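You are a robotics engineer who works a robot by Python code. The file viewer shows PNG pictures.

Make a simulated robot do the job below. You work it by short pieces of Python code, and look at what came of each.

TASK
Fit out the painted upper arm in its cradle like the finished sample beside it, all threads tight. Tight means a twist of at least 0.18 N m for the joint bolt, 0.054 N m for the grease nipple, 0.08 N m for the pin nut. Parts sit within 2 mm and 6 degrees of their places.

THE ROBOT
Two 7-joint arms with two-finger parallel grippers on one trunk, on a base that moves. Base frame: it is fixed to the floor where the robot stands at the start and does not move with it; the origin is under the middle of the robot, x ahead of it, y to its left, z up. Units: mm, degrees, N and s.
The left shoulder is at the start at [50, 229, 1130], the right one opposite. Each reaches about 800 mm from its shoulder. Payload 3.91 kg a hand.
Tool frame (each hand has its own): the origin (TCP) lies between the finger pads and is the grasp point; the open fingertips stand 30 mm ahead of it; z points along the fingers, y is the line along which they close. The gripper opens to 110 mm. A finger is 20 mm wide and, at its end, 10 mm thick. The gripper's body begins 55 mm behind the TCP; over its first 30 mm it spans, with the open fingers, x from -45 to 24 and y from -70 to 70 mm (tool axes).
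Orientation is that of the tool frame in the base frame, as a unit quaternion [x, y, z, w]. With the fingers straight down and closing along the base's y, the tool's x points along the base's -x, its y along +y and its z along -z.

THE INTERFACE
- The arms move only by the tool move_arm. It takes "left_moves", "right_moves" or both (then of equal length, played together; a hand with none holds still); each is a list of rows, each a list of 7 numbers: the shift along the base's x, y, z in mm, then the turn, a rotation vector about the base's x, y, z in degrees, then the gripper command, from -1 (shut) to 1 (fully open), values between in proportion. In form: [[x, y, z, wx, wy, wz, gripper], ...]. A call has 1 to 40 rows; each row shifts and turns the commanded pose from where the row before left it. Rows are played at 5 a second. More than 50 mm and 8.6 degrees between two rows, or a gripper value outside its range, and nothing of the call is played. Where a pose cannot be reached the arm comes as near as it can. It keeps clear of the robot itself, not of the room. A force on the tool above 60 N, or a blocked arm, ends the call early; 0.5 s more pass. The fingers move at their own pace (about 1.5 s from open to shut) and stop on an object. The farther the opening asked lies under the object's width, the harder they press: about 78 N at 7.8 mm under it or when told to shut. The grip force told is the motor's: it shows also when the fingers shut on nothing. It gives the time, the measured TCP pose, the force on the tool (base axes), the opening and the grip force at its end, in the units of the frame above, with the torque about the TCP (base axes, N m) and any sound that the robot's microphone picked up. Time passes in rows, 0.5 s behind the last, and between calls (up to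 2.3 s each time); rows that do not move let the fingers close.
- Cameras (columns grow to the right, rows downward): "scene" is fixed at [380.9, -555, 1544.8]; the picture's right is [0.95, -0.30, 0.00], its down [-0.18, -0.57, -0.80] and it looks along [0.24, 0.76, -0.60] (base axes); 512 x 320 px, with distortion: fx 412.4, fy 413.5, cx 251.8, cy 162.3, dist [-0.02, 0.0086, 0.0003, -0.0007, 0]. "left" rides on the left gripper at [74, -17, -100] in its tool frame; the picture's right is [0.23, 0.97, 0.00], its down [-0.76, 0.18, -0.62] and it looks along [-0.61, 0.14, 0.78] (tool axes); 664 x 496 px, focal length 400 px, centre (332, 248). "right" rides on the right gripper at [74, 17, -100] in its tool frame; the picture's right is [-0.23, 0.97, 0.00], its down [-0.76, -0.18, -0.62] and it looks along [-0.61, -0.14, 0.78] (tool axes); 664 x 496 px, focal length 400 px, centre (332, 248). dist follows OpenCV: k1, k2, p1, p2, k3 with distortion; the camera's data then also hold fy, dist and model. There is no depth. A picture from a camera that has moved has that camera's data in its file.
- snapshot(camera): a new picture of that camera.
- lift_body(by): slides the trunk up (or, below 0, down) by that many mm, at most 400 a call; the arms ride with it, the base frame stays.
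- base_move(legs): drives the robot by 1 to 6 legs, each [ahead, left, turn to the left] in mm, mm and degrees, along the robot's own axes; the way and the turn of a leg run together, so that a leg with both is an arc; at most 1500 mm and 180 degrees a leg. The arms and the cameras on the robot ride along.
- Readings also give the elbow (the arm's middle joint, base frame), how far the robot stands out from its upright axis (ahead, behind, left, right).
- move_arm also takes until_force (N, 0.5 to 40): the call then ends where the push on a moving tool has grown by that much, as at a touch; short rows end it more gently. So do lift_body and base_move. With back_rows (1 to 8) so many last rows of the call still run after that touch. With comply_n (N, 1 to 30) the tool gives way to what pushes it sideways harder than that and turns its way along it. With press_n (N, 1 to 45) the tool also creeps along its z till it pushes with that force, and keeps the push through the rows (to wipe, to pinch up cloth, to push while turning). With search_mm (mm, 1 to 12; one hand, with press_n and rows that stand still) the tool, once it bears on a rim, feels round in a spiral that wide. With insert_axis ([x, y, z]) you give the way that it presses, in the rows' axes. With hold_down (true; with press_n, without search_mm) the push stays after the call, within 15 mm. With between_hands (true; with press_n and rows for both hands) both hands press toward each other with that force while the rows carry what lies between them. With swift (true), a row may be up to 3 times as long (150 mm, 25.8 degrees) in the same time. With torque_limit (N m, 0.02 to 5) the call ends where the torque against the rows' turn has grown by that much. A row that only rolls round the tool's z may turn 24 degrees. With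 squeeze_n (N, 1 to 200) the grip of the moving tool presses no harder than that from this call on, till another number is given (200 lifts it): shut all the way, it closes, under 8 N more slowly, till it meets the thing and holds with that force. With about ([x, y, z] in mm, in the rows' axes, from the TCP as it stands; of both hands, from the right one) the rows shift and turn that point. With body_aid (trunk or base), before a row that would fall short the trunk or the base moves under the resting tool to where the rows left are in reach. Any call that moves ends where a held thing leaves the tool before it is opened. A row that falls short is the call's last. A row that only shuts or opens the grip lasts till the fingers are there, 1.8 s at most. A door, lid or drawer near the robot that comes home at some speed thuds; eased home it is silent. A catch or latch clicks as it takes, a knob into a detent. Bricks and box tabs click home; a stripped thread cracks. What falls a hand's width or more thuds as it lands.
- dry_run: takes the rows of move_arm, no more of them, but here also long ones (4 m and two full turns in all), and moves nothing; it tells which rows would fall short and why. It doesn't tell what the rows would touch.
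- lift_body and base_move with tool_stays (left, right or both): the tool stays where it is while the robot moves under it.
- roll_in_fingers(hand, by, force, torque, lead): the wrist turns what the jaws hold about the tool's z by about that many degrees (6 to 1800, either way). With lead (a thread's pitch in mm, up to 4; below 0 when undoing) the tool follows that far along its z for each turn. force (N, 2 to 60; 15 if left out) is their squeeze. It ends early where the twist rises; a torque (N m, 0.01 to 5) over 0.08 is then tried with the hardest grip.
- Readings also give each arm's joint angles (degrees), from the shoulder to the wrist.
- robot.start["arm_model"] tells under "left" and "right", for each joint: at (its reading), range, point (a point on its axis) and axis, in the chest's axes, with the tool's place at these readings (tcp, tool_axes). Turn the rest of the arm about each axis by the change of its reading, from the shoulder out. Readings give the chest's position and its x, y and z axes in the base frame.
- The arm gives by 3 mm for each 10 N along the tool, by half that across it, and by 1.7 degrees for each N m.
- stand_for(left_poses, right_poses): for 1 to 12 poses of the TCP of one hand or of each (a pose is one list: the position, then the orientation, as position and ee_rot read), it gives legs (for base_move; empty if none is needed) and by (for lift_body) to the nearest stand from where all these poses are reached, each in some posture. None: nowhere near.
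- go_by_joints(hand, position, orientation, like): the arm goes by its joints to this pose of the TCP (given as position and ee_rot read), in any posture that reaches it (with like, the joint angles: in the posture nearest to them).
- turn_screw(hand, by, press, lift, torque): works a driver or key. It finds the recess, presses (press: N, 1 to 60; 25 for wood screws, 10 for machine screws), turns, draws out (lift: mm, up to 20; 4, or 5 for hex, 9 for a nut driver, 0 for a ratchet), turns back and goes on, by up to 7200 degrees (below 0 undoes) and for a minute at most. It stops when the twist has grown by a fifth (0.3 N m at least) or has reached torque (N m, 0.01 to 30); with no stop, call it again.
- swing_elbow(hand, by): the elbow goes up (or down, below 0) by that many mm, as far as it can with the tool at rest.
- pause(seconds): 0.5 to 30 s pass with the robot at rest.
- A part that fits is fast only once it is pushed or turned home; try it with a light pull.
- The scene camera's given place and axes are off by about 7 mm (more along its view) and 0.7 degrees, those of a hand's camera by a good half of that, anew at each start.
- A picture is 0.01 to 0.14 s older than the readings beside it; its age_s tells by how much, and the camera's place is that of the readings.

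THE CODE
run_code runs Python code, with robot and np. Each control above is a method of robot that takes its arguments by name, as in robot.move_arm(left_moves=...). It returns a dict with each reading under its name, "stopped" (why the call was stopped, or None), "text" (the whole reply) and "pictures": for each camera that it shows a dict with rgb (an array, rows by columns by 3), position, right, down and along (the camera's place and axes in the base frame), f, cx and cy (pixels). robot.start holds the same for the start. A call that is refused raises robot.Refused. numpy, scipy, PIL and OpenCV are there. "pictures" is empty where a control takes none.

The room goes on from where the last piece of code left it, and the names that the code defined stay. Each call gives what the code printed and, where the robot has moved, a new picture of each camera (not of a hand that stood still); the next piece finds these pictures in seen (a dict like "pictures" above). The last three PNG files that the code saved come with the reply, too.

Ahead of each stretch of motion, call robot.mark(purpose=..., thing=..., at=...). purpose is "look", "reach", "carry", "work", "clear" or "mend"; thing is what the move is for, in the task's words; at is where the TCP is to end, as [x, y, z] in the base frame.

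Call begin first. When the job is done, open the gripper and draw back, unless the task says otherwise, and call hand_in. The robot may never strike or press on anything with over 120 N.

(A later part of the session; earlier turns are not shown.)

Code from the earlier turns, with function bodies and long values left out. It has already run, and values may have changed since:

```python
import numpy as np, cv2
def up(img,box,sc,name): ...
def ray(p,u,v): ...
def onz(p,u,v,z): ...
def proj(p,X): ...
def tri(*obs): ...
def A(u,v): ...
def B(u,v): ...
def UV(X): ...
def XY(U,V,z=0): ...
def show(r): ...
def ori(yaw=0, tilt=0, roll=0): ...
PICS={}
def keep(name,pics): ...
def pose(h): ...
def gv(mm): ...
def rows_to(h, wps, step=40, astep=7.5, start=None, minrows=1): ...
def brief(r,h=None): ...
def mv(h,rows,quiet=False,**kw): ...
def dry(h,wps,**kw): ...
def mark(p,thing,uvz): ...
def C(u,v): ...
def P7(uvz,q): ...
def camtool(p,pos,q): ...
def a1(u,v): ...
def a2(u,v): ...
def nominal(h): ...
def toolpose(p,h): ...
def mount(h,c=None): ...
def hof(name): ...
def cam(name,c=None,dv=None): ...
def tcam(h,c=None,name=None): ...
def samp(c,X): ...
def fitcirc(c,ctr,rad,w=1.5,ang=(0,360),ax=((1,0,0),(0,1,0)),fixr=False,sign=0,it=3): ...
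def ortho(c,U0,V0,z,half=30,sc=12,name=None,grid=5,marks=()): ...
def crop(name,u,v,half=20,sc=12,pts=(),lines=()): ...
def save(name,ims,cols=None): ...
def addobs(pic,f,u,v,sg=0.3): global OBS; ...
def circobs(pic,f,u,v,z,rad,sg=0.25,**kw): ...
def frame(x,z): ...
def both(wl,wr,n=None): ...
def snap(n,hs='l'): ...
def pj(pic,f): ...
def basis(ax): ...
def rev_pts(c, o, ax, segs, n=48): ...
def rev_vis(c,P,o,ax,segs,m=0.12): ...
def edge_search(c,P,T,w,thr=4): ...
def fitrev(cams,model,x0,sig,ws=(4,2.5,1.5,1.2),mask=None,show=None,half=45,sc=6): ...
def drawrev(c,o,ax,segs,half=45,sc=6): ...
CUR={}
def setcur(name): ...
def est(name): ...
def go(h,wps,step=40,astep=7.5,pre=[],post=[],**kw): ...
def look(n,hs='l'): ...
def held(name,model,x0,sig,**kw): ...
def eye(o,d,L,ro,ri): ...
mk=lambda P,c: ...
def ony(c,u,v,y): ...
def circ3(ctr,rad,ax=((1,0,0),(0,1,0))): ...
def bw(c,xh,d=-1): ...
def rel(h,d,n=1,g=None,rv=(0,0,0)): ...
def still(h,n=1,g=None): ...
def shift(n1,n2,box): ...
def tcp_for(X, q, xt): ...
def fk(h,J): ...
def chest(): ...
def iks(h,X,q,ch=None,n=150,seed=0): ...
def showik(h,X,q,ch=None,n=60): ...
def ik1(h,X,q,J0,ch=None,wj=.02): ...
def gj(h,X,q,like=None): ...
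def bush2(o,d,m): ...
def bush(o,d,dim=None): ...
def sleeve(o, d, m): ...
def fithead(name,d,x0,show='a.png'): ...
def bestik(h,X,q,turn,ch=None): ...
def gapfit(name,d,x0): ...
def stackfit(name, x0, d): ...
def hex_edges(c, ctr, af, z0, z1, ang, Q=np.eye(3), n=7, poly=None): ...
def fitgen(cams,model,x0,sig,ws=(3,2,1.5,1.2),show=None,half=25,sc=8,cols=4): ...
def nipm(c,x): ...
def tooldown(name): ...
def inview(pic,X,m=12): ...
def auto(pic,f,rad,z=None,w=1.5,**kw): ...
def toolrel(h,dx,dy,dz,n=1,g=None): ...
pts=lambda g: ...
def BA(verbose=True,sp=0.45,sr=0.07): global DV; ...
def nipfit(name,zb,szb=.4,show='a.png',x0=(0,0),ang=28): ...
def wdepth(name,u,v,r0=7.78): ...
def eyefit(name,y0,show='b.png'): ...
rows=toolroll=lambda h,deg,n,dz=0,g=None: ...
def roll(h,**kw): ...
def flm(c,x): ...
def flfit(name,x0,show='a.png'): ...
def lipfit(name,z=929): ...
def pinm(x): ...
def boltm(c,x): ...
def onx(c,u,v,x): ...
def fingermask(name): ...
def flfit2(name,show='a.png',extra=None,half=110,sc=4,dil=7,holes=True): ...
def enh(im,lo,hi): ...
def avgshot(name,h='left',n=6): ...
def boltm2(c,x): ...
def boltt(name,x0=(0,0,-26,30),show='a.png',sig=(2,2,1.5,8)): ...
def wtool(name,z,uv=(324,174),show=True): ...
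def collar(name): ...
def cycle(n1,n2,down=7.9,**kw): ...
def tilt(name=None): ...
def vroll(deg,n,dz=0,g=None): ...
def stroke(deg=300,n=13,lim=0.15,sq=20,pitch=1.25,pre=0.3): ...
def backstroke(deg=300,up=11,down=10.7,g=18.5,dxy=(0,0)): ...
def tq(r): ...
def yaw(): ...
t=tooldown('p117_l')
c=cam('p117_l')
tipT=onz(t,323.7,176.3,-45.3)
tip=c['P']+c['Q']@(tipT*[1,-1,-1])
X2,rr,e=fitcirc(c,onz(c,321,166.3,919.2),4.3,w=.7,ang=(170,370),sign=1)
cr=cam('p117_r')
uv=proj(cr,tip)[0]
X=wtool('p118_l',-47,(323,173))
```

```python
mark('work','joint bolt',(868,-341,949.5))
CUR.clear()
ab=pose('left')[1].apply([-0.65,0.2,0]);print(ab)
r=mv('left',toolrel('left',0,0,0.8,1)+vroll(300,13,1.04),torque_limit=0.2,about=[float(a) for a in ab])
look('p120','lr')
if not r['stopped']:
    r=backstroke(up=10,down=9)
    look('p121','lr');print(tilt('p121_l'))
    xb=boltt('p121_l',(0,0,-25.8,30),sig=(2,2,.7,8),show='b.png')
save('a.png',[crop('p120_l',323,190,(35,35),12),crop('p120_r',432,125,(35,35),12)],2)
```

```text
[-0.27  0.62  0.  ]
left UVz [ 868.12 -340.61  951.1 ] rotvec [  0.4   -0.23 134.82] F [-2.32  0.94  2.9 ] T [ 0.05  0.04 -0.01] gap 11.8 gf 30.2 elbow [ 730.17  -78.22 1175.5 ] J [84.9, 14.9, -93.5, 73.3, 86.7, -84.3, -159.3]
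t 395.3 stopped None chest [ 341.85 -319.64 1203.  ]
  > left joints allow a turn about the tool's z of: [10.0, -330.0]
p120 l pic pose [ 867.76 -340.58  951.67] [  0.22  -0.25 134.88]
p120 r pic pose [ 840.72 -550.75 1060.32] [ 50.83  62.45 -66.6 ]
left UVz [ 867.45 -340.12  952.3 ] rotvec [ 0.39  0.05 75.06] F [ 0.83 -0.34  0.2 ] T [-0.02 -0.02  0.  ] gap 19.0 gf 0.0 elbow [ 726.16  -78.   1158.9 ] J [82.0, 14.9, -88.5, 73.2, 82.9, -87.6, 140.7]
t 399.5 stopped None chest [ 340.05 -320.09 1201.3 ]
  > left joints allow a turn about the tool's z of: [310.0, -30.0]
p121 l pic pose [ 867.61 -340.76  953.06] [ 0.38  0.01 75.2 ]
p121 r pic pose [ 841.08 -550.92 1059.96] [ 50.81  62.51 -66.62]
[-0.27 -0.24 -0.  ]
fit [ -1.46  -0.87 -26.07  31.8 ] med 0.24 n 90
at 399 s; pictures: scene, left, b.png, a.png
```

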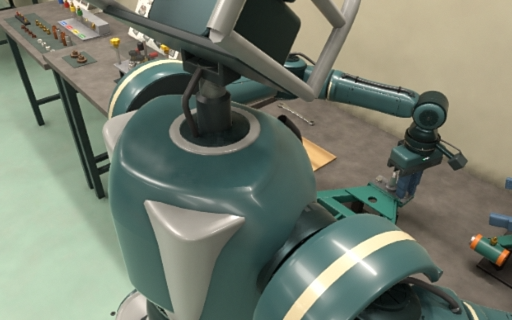

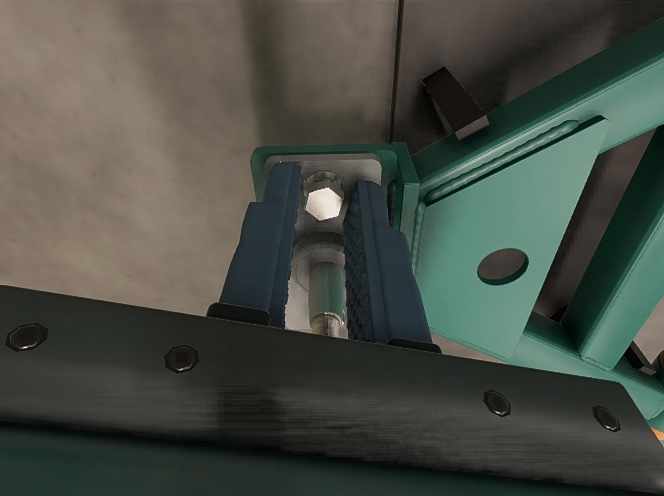

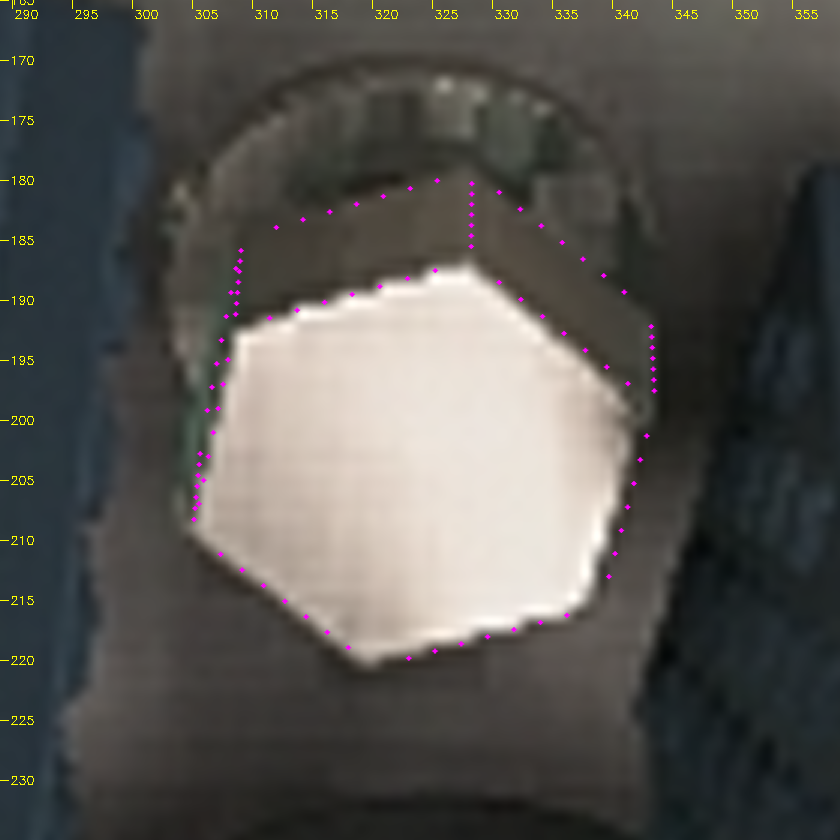

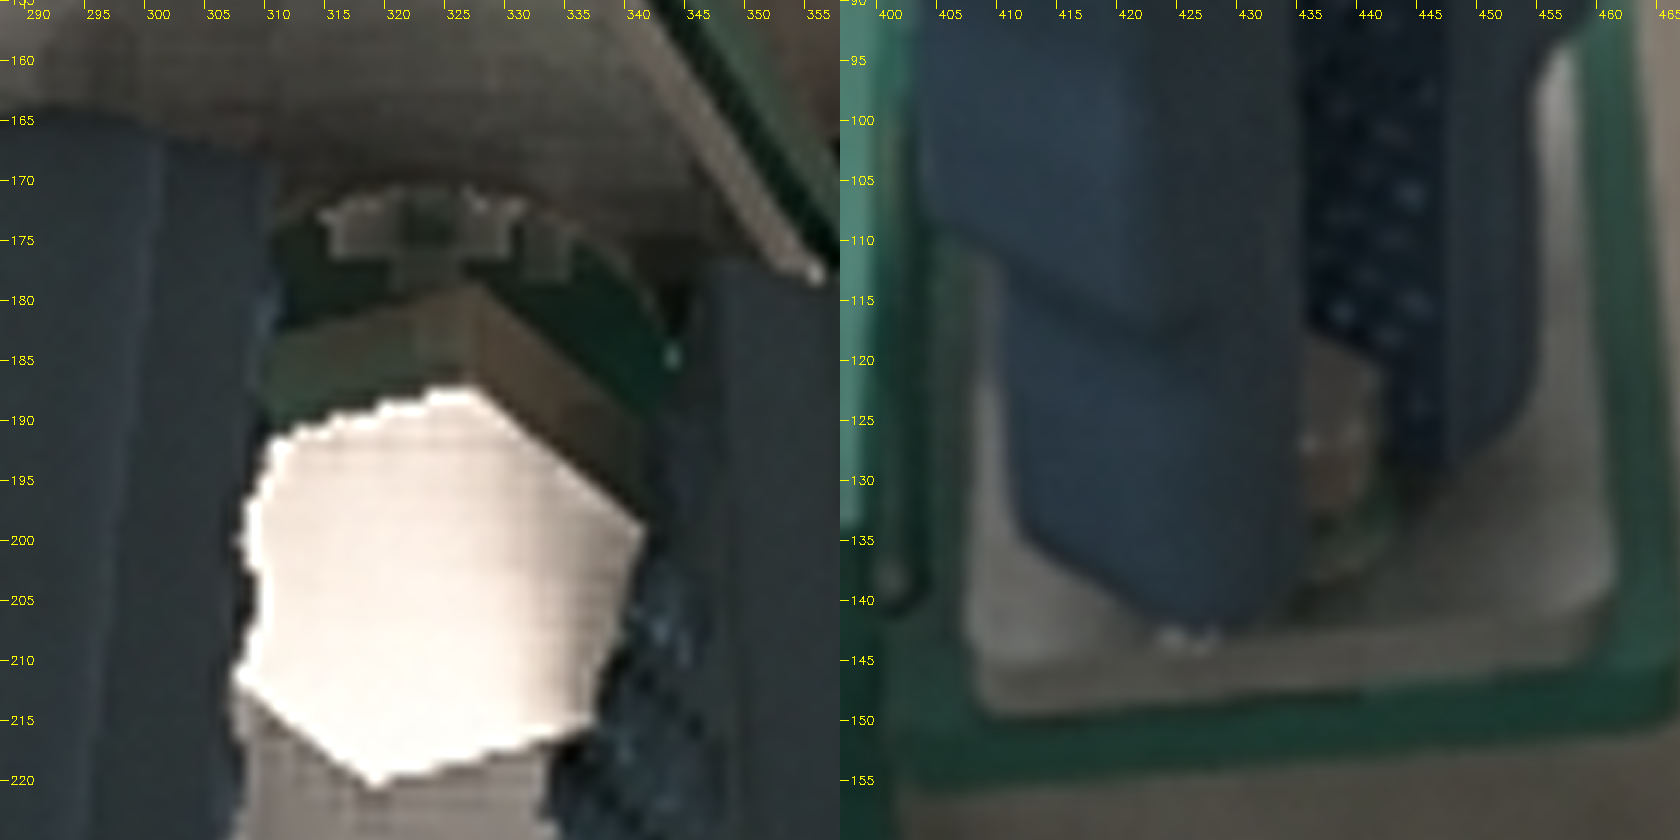

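```python
def backstroke(deg=300,up=11,down=10.7,g=18.5,dxy=(0,0)):
    CUR.clear();G=gv(g)
    rows=rel('left',(0,0,1),1,G)+still('left',1,G)+rel('left',(0,0,up-1),2,G)+vroll(-deg,int(np.ceil(deg/23.5)),0,G)+rel('left',(dxy[0],dxy[1],-down),2,G)
    return mv('left',rows)
def stroke(deg=300,n=13,lim=0.15,sq=20,pitch=1.25,pre=0.3,fix=None):
    CUR.clear()
    if fix is not None: mv('left',toolrel('left',*fix,1),quiet=True)
    mv('left',still('left',1,-1),quiet=True,squeeze_n=sq)
    return mv('left',vroll(deg,n,pre+pitch*deg/360,-1),torque_limit=lim)
r=stroke(fix=(-0.6,0.3,0),pre=0.1)
snap('p122')
assert not r['stopped']
r=backstroke(down=10.7)
look('p123');print(tilt('p123_l'))
xb=boltt('p123_l',(0,0,-25.8,30),sig=(2,2,.7,8),show='b.png')
if abs(xb[0]+.5)<1 and abs(xb[1]+.5)<1:
    r=stroke(pre=0.1)
    snap('p124')
    assert not r['stopped']
    r=backstroke(down=10.7)
    look('p125');print(tilt('p125_l'))
    xb=boltt('p125_l',(0,0,-25.8,30),sig=(2,2,.7,8),show='b.png')
    save('a.png',[crop(n,323,190,(35,35),9) for n in ('p120_l','p122_l','p124_l')],3)
```

```text
left UVz [ 867.25 -340.9   952.9 ] rotvec [  0.23   0.4  134.68] F [-2.67  0.32  2.7 ] T [-0.    0.08 -0.01] gap 12.1 gf 15.6 elbow [ 728.3   -75.63 1178.2 ] J [85.9, 15.2, -94.7, 73.4, 88.2, -83.4, -159.6]
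t 403.8 stopped None chest [ 341.28 -319.19 1199.3 ]
  > left joints allow a turn about the tool's z of: [10.0, -330.0]
p122 l pic pose [ 868.04 -339.8   951.8 ] [  0.25   0.34 134.78]
left UVz [ 867.32 -340.71  952.9 ] rotvec [ 0.46  0.41 74.81] F [ 0.28 -0.11  0.6 ] T [-0.01  0.    0.01] gap 18.0 gf 0.0 elbow [ 725.38  -76.18 1162.5 ] J [82.4, 15.1, -89.8, 73.2, 83.8, -86.5, 140.3]
t 407.9 stopped None chest [ 341.32 -319.63 1203.6 ]
  > left joints allow a turn about the tool's z of: [310.0, -30.0]
p123 l pic pose [ 867.67 -340.44  951.82] [ 0.37  0.3  74.9 ]
[-0.1 -0.5 -0. ]
fit [ -0.9   -0.22 -26.05  34.58] med 0.21 n 93
left UVz [ 867.81 -338.43  949.8 ] rotvec [  0.54   0.49 134.82] F [-0.19 -1.    1.  ] T [ 0.01 -0.02 -0.02] gap 12.1 gf 19.7 elbow [ 727.82  -74.15 1178.8 ] J [85.8, 15.2, -95.0, 73.5, 88.2, -83.0, -159.3]
t 411.9 stopped None chest [ 340.8  -319.85 1202.3 ]
  > left joints allow a turn about the tool's z of: [10.0, -330.0]
p124 l pic pose [ 867.05 -339.76  950.77] [  0.32   0.33 134.97]
left UVz [ 869.29 -340.11  948.6 ] rotvec [ 0.27  0.07 75.13] F [-0.85  0.02 -0.3 ] T [ 0.02 -0.01  0.  ] gap 17.8 gf 0.2 elbow [ 726.24  -75.66 1163.4 ] J [83.3, 15.2, -91.1, 73.2, 84.8, -85.6, 140.7]
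t 416.1 stopped None chest [ 341.5  -320.25 1201.  ]
  > left joints allow a turn about the tool's z of: [310.0, -30.0]
p125 l pic pose [ 868.72 -340.45  950.34] [ 0.28  0.29 75.03]
[-0.1  -0.29 -0.  ]
fit [ -1.36  -1.24 -25.78  31.67] med 0.22 n 93
at 416 s; pictures: scene, left, b.png, a.png
```

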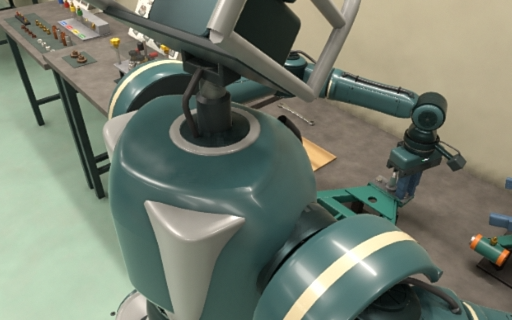

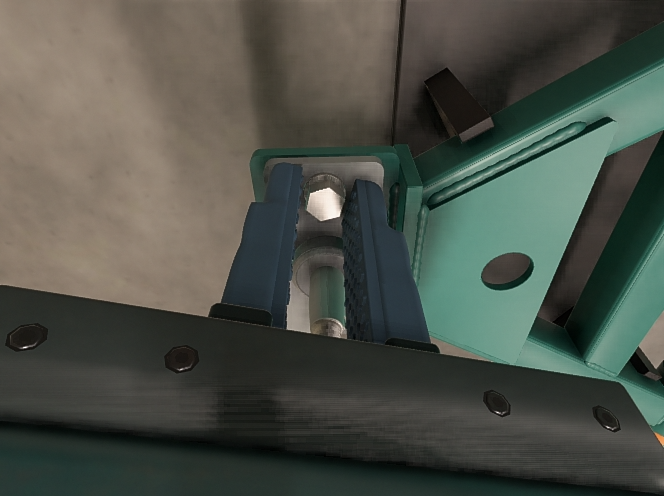

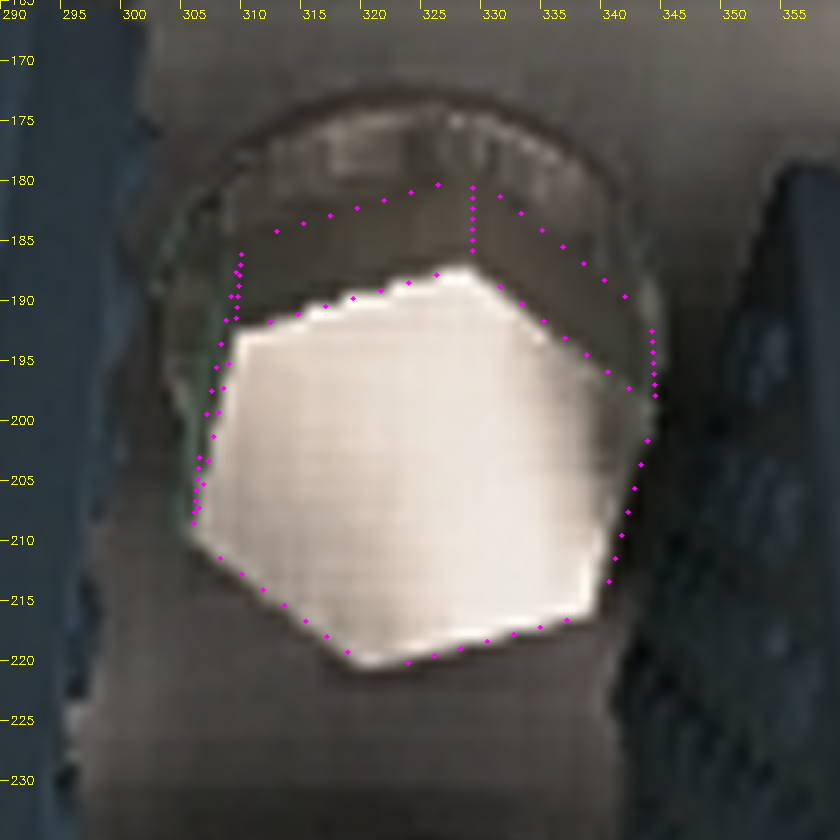

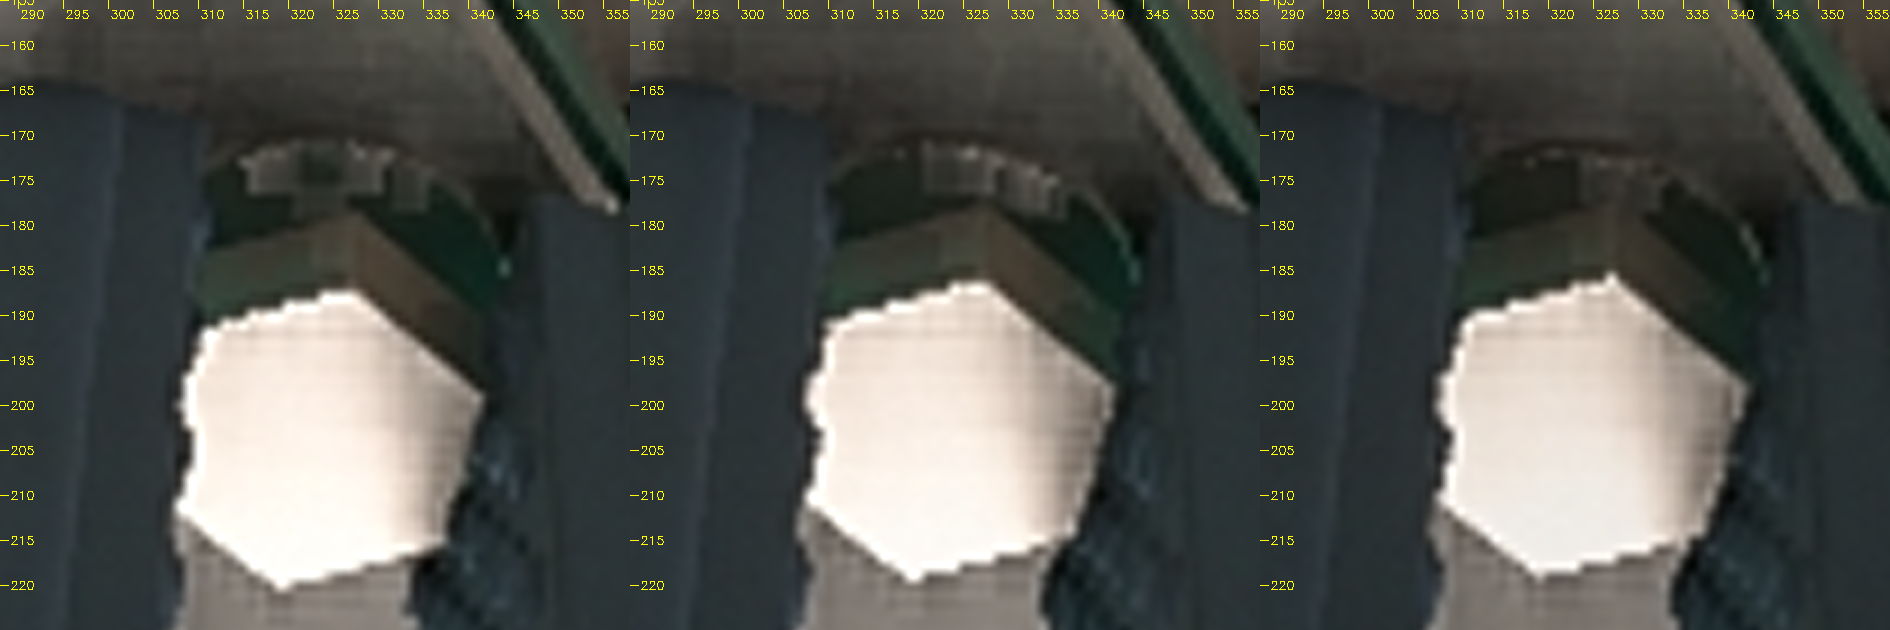

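```python
r=stroke(fix=(-0.3,0.6,-0.8),pre=0,lim=0.12)
snap('p126')
assert not r['stopped']
r=backstroke(down=10.2)
look('p127');print(tilt('p127_l'))
xb=boltt('p127_l',(0,0,-26.8,30),sig=(2,2,.7,8),show='b.png')
if abs(xb[0]+.5)<1.2 and abs(xb[1]+.5)<1.2:
    CUR.clear()
    mv('left',still('left',1,-1),quiet=True,squeeze_n=40)
    r=mv('left',vroll(170,9,0.55,-1)+vroll(126,18,0.3,-1),torque_limit=0.14)
    snap('p128');print(yaw())
    save('a.png',[crop(n,323,190,(35,35),9) for n in ('p126_l','p128_l')],3)
```

```text
left UVz [ 867.25 -339.82  950.7 ] rotvec [  0.08   0.43 134.93] F [-0.11 -0.82 -0.1 ] T [-0.04 -0.05 -0.01] gap 11.8 gf 20.1 elbow [ 728.95  -75.9  1179.6 ] J [85.9, 15.3, -95.4, 73.8, 88.3, -82.6, -159.0]
t 420.7 stopped None chest [ 341.35 -320.62 1202.  ]
  > left joints allow a turn about the tool's z of: [10.0, -330.0]
p126 l pic pose [ 867.78 -339.81  950.23] [  0.1    0.4  135.02]
left UVz [ 866.74 -338.43  950.1 ] rotvec [ 0.31  0.32 74.89] F [-0.99 -0.57 -1.3 ] T [ 0.01 -0.    0.04] gap 17.8 gf 0.0 elbow [ 728.07  -73.27 1174.2 ] J [84.3, 15.3, -92.9, 73.5, 86.4, -84.3, 140.6]
t 424.8 stopped None chest [ 341.57 -320.06 1203.  ]
  > left joints allow a turn about the tool's z of: [310.0, -30.0]
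p127 l pic pose [ 867.23 -339.01  951.91] [ 0.2   0.36 74.93]
[ 0.  -0.4  0. ]
fit [  0.11   0.09 -27.07  34.43] med 0.23 n 91
left UVz [ 866.38 -340.12  949.7 ] rotvec [  -0.27   -0.47 -169.95] F [ 0.38 -1.99 -0.4 ] T [-0.02 -0.03 -0.16] gap 11.9 gf 38.4 elbow [ 729.38  -75.64 1176.7 ] J [85.9, 15.4, -94.8, 74.1, 88.0, -83.0, -103.8]
t 430.6 stopped stopped in row 21 (left hand): the torque grew by the amount asked; the commanded pose is now the measured one chest [ 341.02 -319.84 1200.4 ]
  > left joints allow a turn about the tool's z of: [60.0, -270.0]
  > stopped in row 21 (left hand): the torque grew by the amount asked; the commanded pose is now the measured one
p128 l pic pose [ 867.69 -339.86  949.62] [  -0.24   -0.42 -169.93]
-169.95231545315536
at 431 s; pictures: scene, left, b.png, a.png
```

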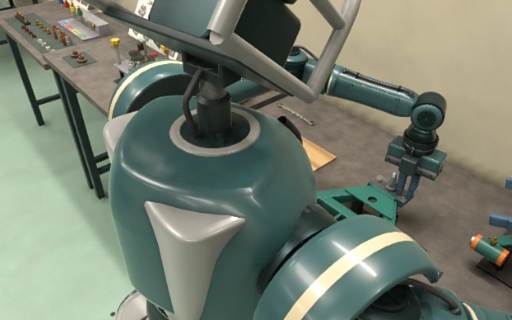

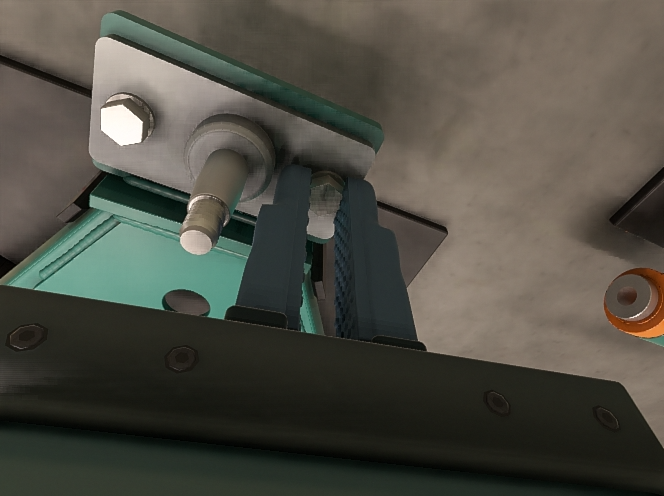

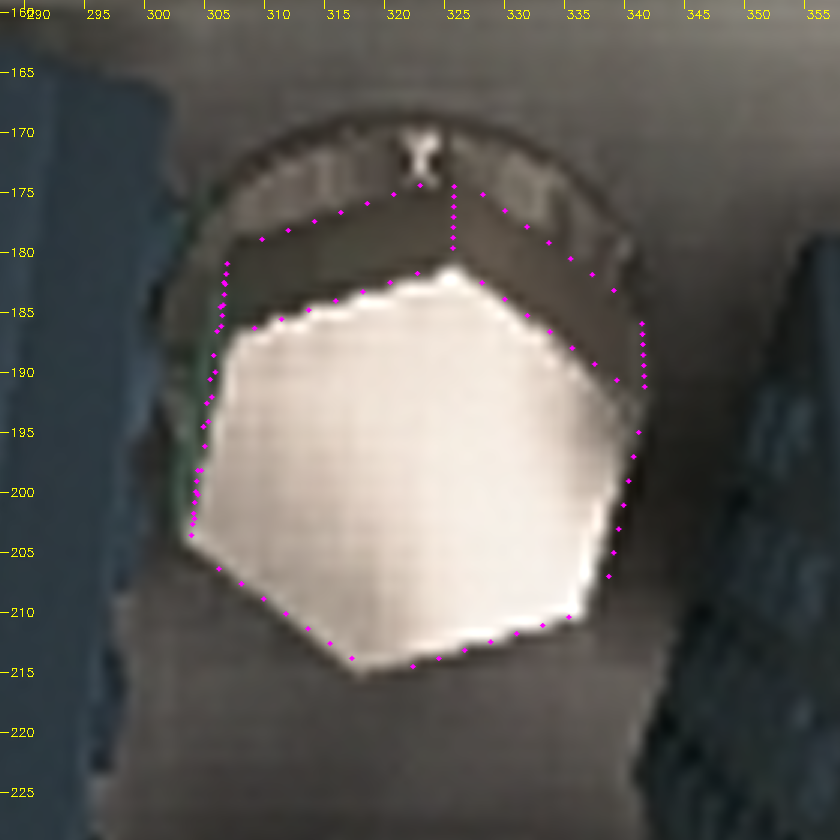

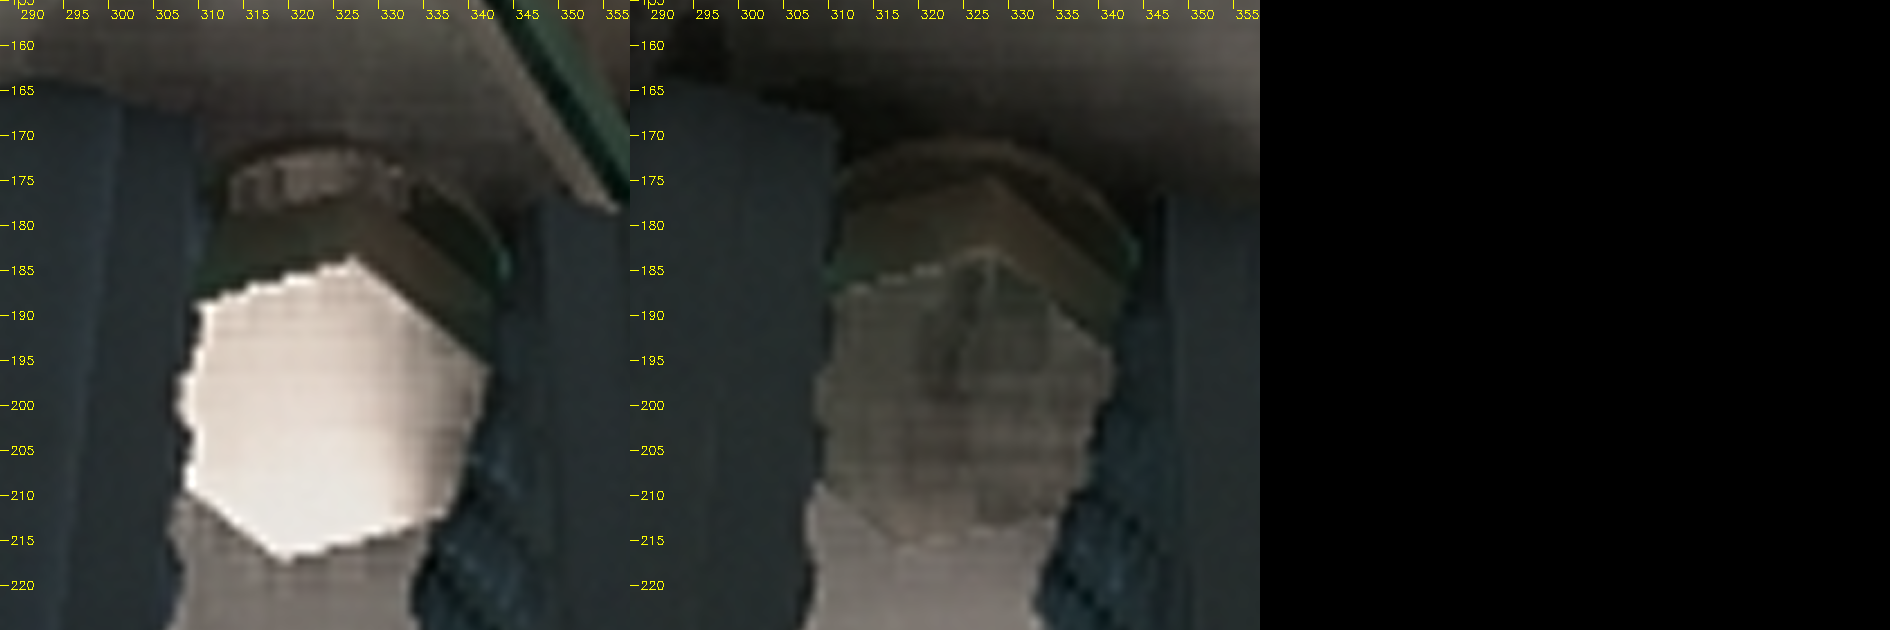

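```python
CUR.clear()
for i,d in enumerate((8,3,3)):
    r=mv('left',vroll(d,3 if d>4 else 2,0,-1),quiet=True,squeeze_n=60)
    print(i,'yaw',yaw(),'Tz',tq(r),'F',UV(r['left_wrist_force']),'gap',r['left_finger_gap'],r['stopped'],[l for l in r['text'].split('\n') if 'heard' in l or 'sound' in l])
    if tq(r)>0.255: break
# boot measurements from stored pictures
save('a.png',[crop('p81_l',157,62,(75,70),5),crop('p115_l',531,180,(75,70),5),crop('p82_l',135,75,(75,75),5),crop('p114_l',519,170,(75,70),5)],2)
```

```text
0 yaw -177.17895461592545 Tz 0.29 F [-0.31  1.1   0.6 ] gap 11.1 None []
at 431 s; pictures: scene, left, a.png
```

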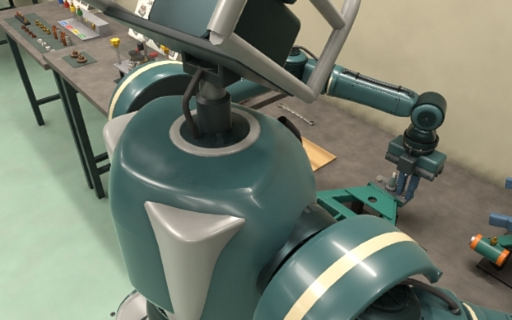

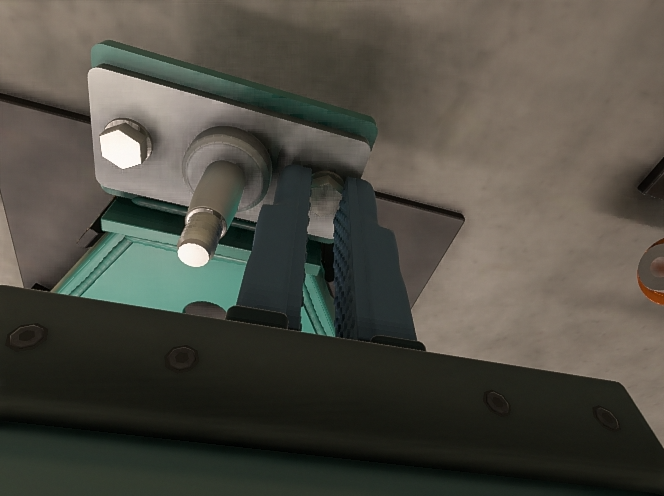

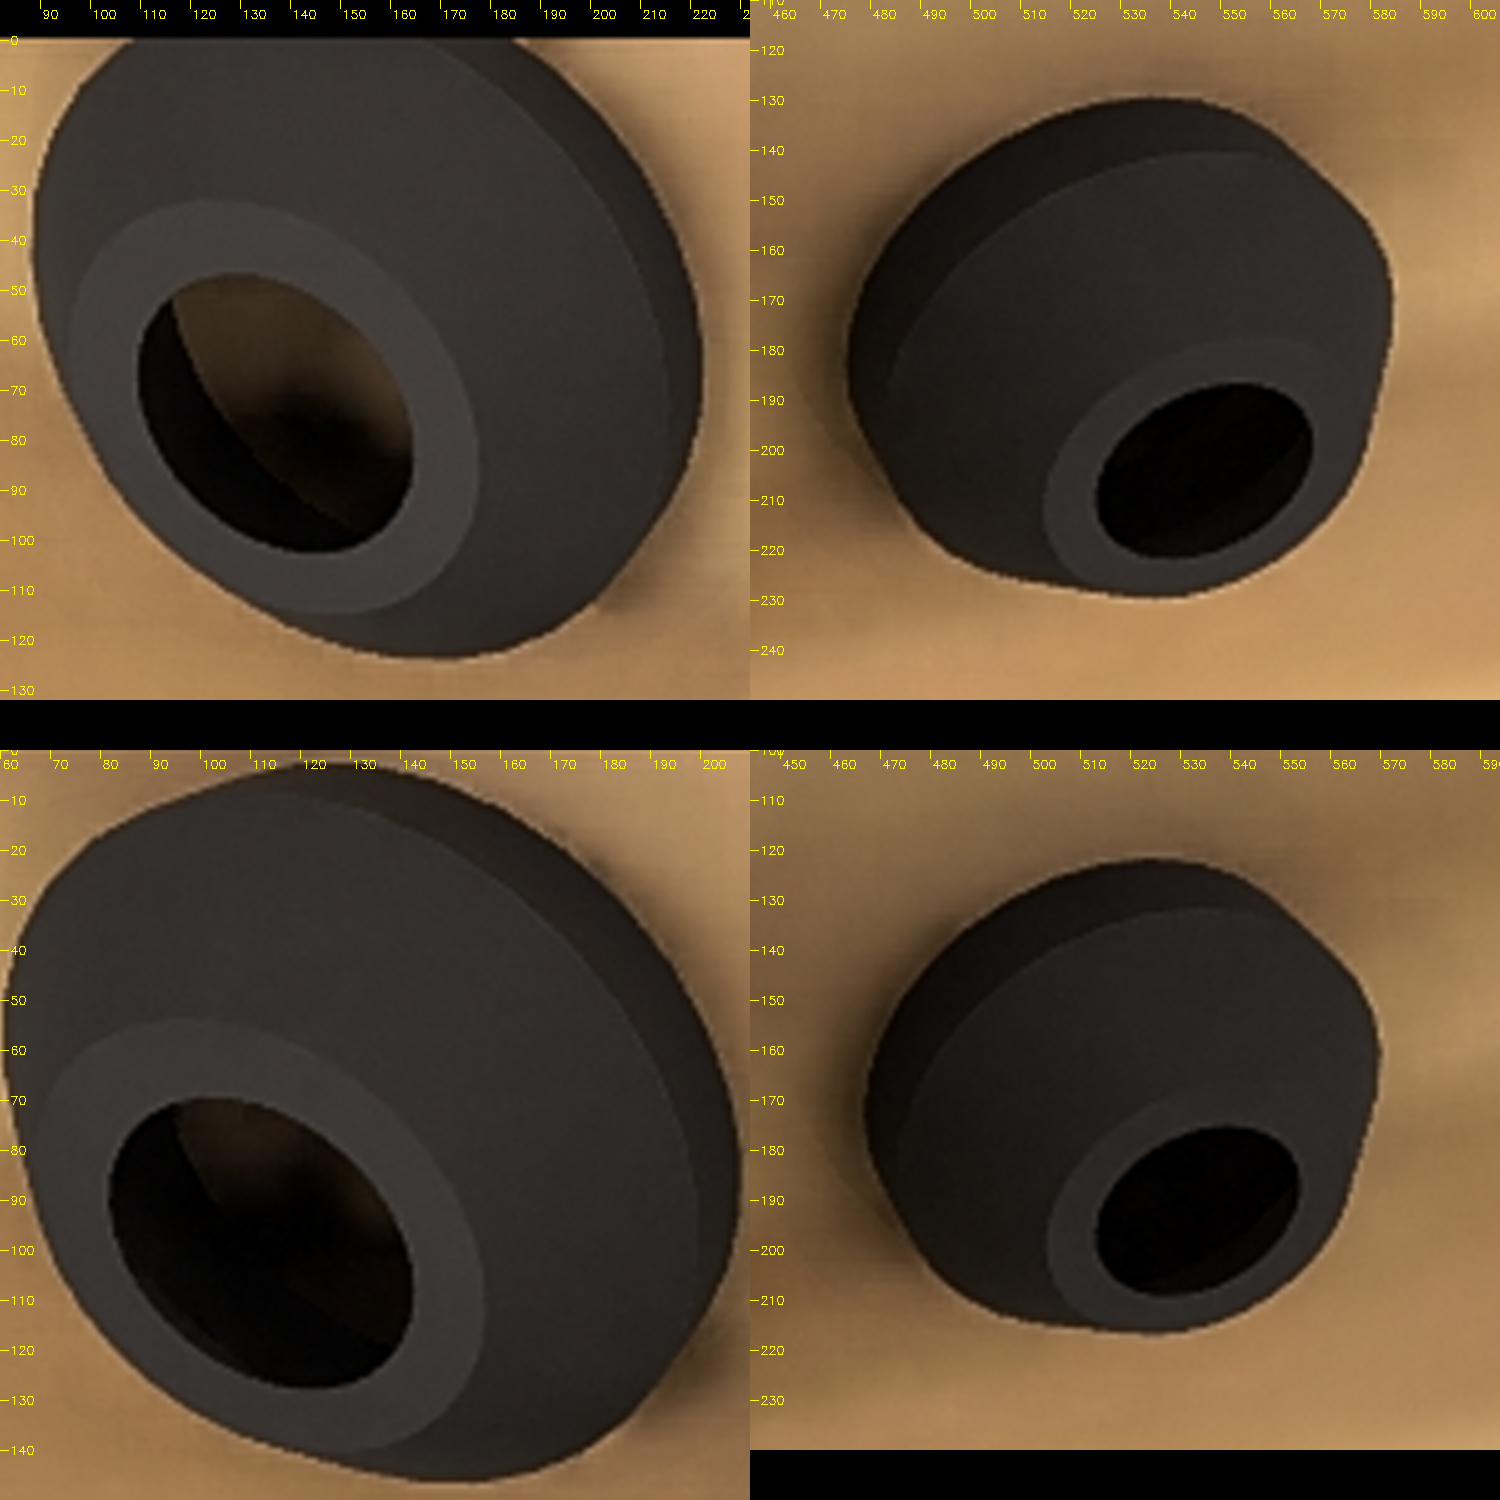

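```python
bootm=lambda x:([x[0],x[1],x[2]],[0,0,1],[(0,x[3],x[5],x[5],0),(x[3],x[4],x[5],x[6],0),(x[4]-.01,x[4],x[6],x[6],x[7])])
for ns in (['p81_l','p82_l'],['p114_l','p115_l'],['p81_l','p82_l','p114_l','p115_l']):
    x=fitrev([cam(n) for n in ns],bootm,[757.8,90.6,846.2,10,23.5,18.3,11,7.5],[2,2,.5,2,2,1,1,1],show='a.png',half=80,sc=4)
BOOT=x
```

```text
fit [762.26  86.81 832.65  11.59  25.75  20.62  12.18   8.2 ] med 0.16 n 563
fit [751.56  87.71 855.78   9.58  21.98  17.85  10.52   7.04] med 0.16 n 748
fit [758.03  91.11 845.7   10.43  23.84  19.05  11.14   7.5 ] med 0.3 n 1223
at 431 s; pictures: a.png
```

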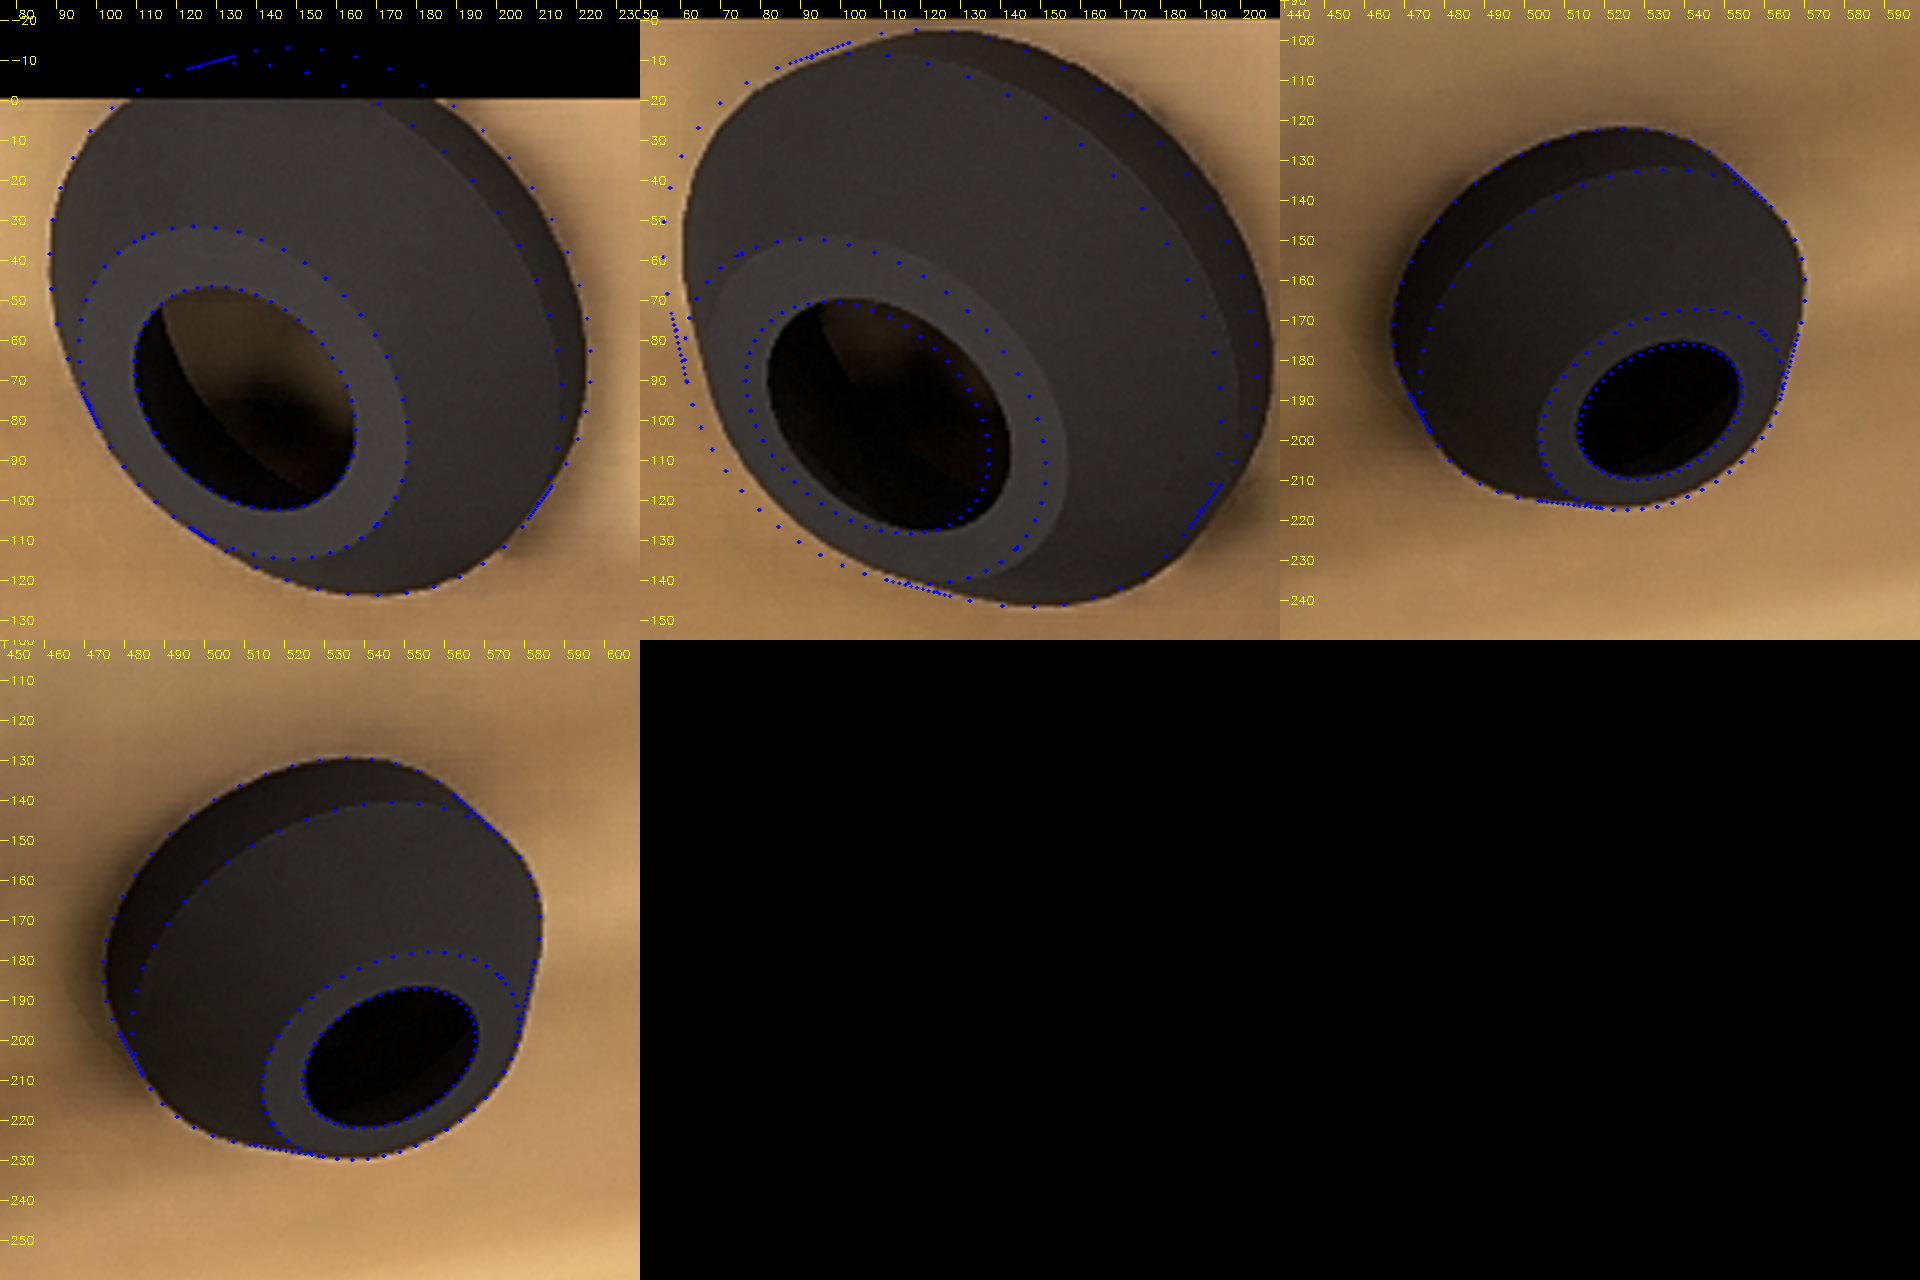

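```python
mark('clear','joint bolt',(867.5,-341,1012))
CUR.clear();G=gv(16.5)
r=mv('left',still('left',2,G)+rel('left',(0,0,5),1,G)+rel('left',(0,0,10),1,G)+rel('left',(0,-1,22),1,G)+rel('left',(0,0,24),1,G),quiet=True)
look('p129')
mark('reach','boot',(758,91.1,878.7))
r=go('left',[((845,-260,1020),ori(-155),gv(30),30),((775,0,990),ori(-85),gv(50),40),((758,91.1,940),ori(-72),gv(50),30),((758,91.1,905),ori(-72),gv(50),18)],astep=8.4)
look('p130')
def bootfit(name,x0,tool=False,show='a.png',sig=(2,2,1)):
    c=tooldown(name) if tool else cam(name);M=cv2.dilate(fingermask(name),np.ones((7,7),np.uint8))
    def mask(P,c):
        uv=np.clip(np.round(proj(c,P)).astype(int),0,[663,495]);return M[uv[:,1],uv[:,0]]==0
    return fitrev([c],lambda x:bootm([x[0],x[1],x[2],*BOOT[3:]]),x0,sig,mask=mask,show=show,half=80,sc=5)
x=bootfit('p130_l',[758,91.1,846]);print(cam('p130_l')['P'])
save('b.png',PICS['p129_l']['rgb'])
```

```text
p129 l pic pose [ 865.85 -340.76 1011.79] [  -0.33   -0.57 -177.76]
left UVz [759.89  90.1  905.6 ] rotvec [  0.17   0.22 -71.8 ] F [ 0.59 -0.13 -0.1 ] T [ 0.03 -0.02  0.02] gap 50.4 gf 0.1 elbow [ 496.2   202.79 1190.5 ] J [79.1, 86.4, -98.0, 105.3, 84.1, -72.1, -44.7]
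t 437.4 stopped None chest [ 340.89 -319.89 1200.4 ]
  > left joints allow a turn about the tool's z of: [120.0, -210.0]
p130 l pic pose [760.09  90.32 905.51] [  0.13   0.11 -71.73]
fit [758.55  91.13 845.98] med 0.15 n 403
[759.99  90.21 905.56]
at 437 s; pictures: scene, left, a.png, b.png
```

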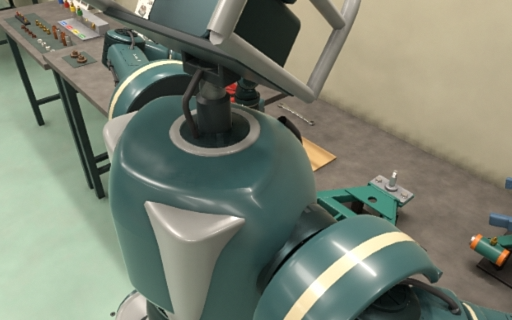

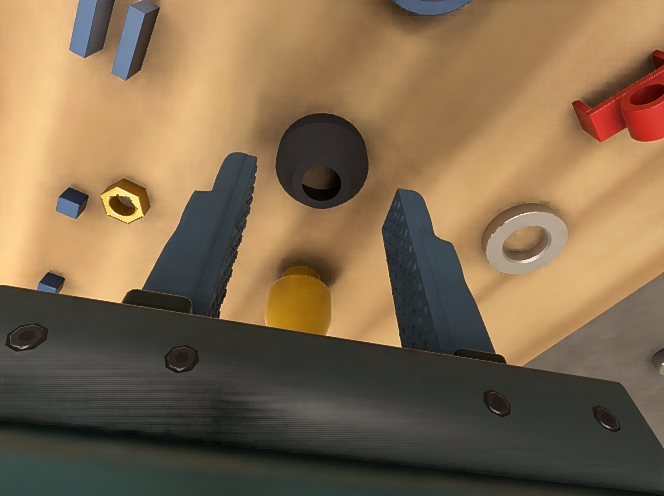

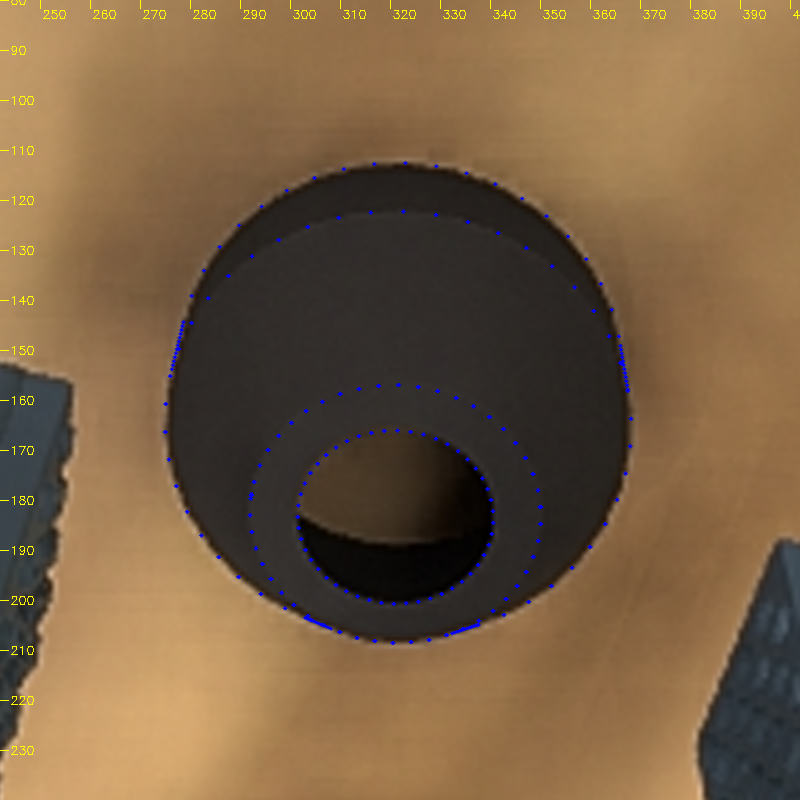

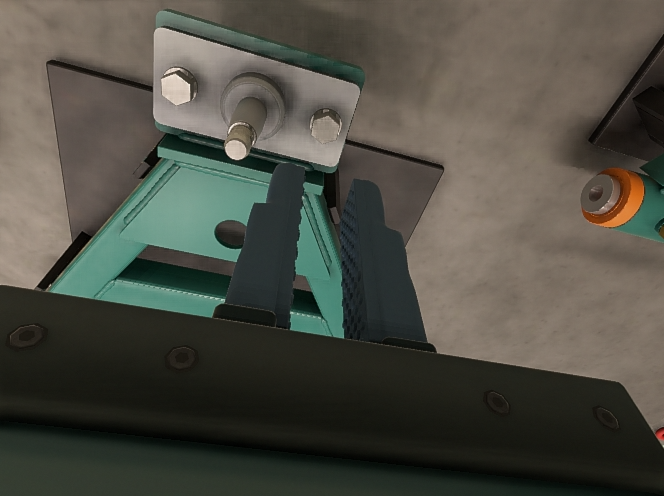

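```python
CUR.clear()
r=mv('left',rel('left',(-1.2,0.8,-20),2,gv(46))+rel('left',(0,0,-6.6),2,gv(46)),quiet=True)
snap('p131');x=bootfit('p131_l',[0,0,-32.8],tool=True,show=None)
if -35.5<x[2]<-31 and np.hypot(x[0],x[1])<3:
    r=mv('left',still('left',1,-1),squeeze_n=40)
    look('p132');xB=bootfit('p132_l',[x[0],0,x[2]],tool=True)
```

```text
p131 l pic pose [759.72  91.71 877.19] [  0.11   0.22 -71.7 ]
fit [ -0.42   1.57 -31.65] med 0.13 n 405
left UVz [758.9   90.61 877.6 ] rotvec [  0.14   0.1  -71.8 ] F [0.06 0.41 0.2 ] T [ 0.02 -0.02  0.01] gap 36.8 gf 36.4 elbow [ 504.21  200.2  1185.1 ] J [75.9, 84.7, -99.5, 103.2, 82.8, -67.5, -44.5]
t 439.5 stopped None chest [ 340.93 -319.8  1200.4 ]
  > left_mean force: [0.12, -0.29, 0.24]
  > right_mean force: [-0.15, -0.32, -0.1]
  > left joints allow a turn about the tool's z of: [120.0, -210.0]
p132 l pic pose [758.57  91.11 876.13] [  0.13   0.19 -71.71]
fit [  0.37  -0.05 -31.39] med 0.17 n 375
at 440 s; pictures: scene, left, a.png
```

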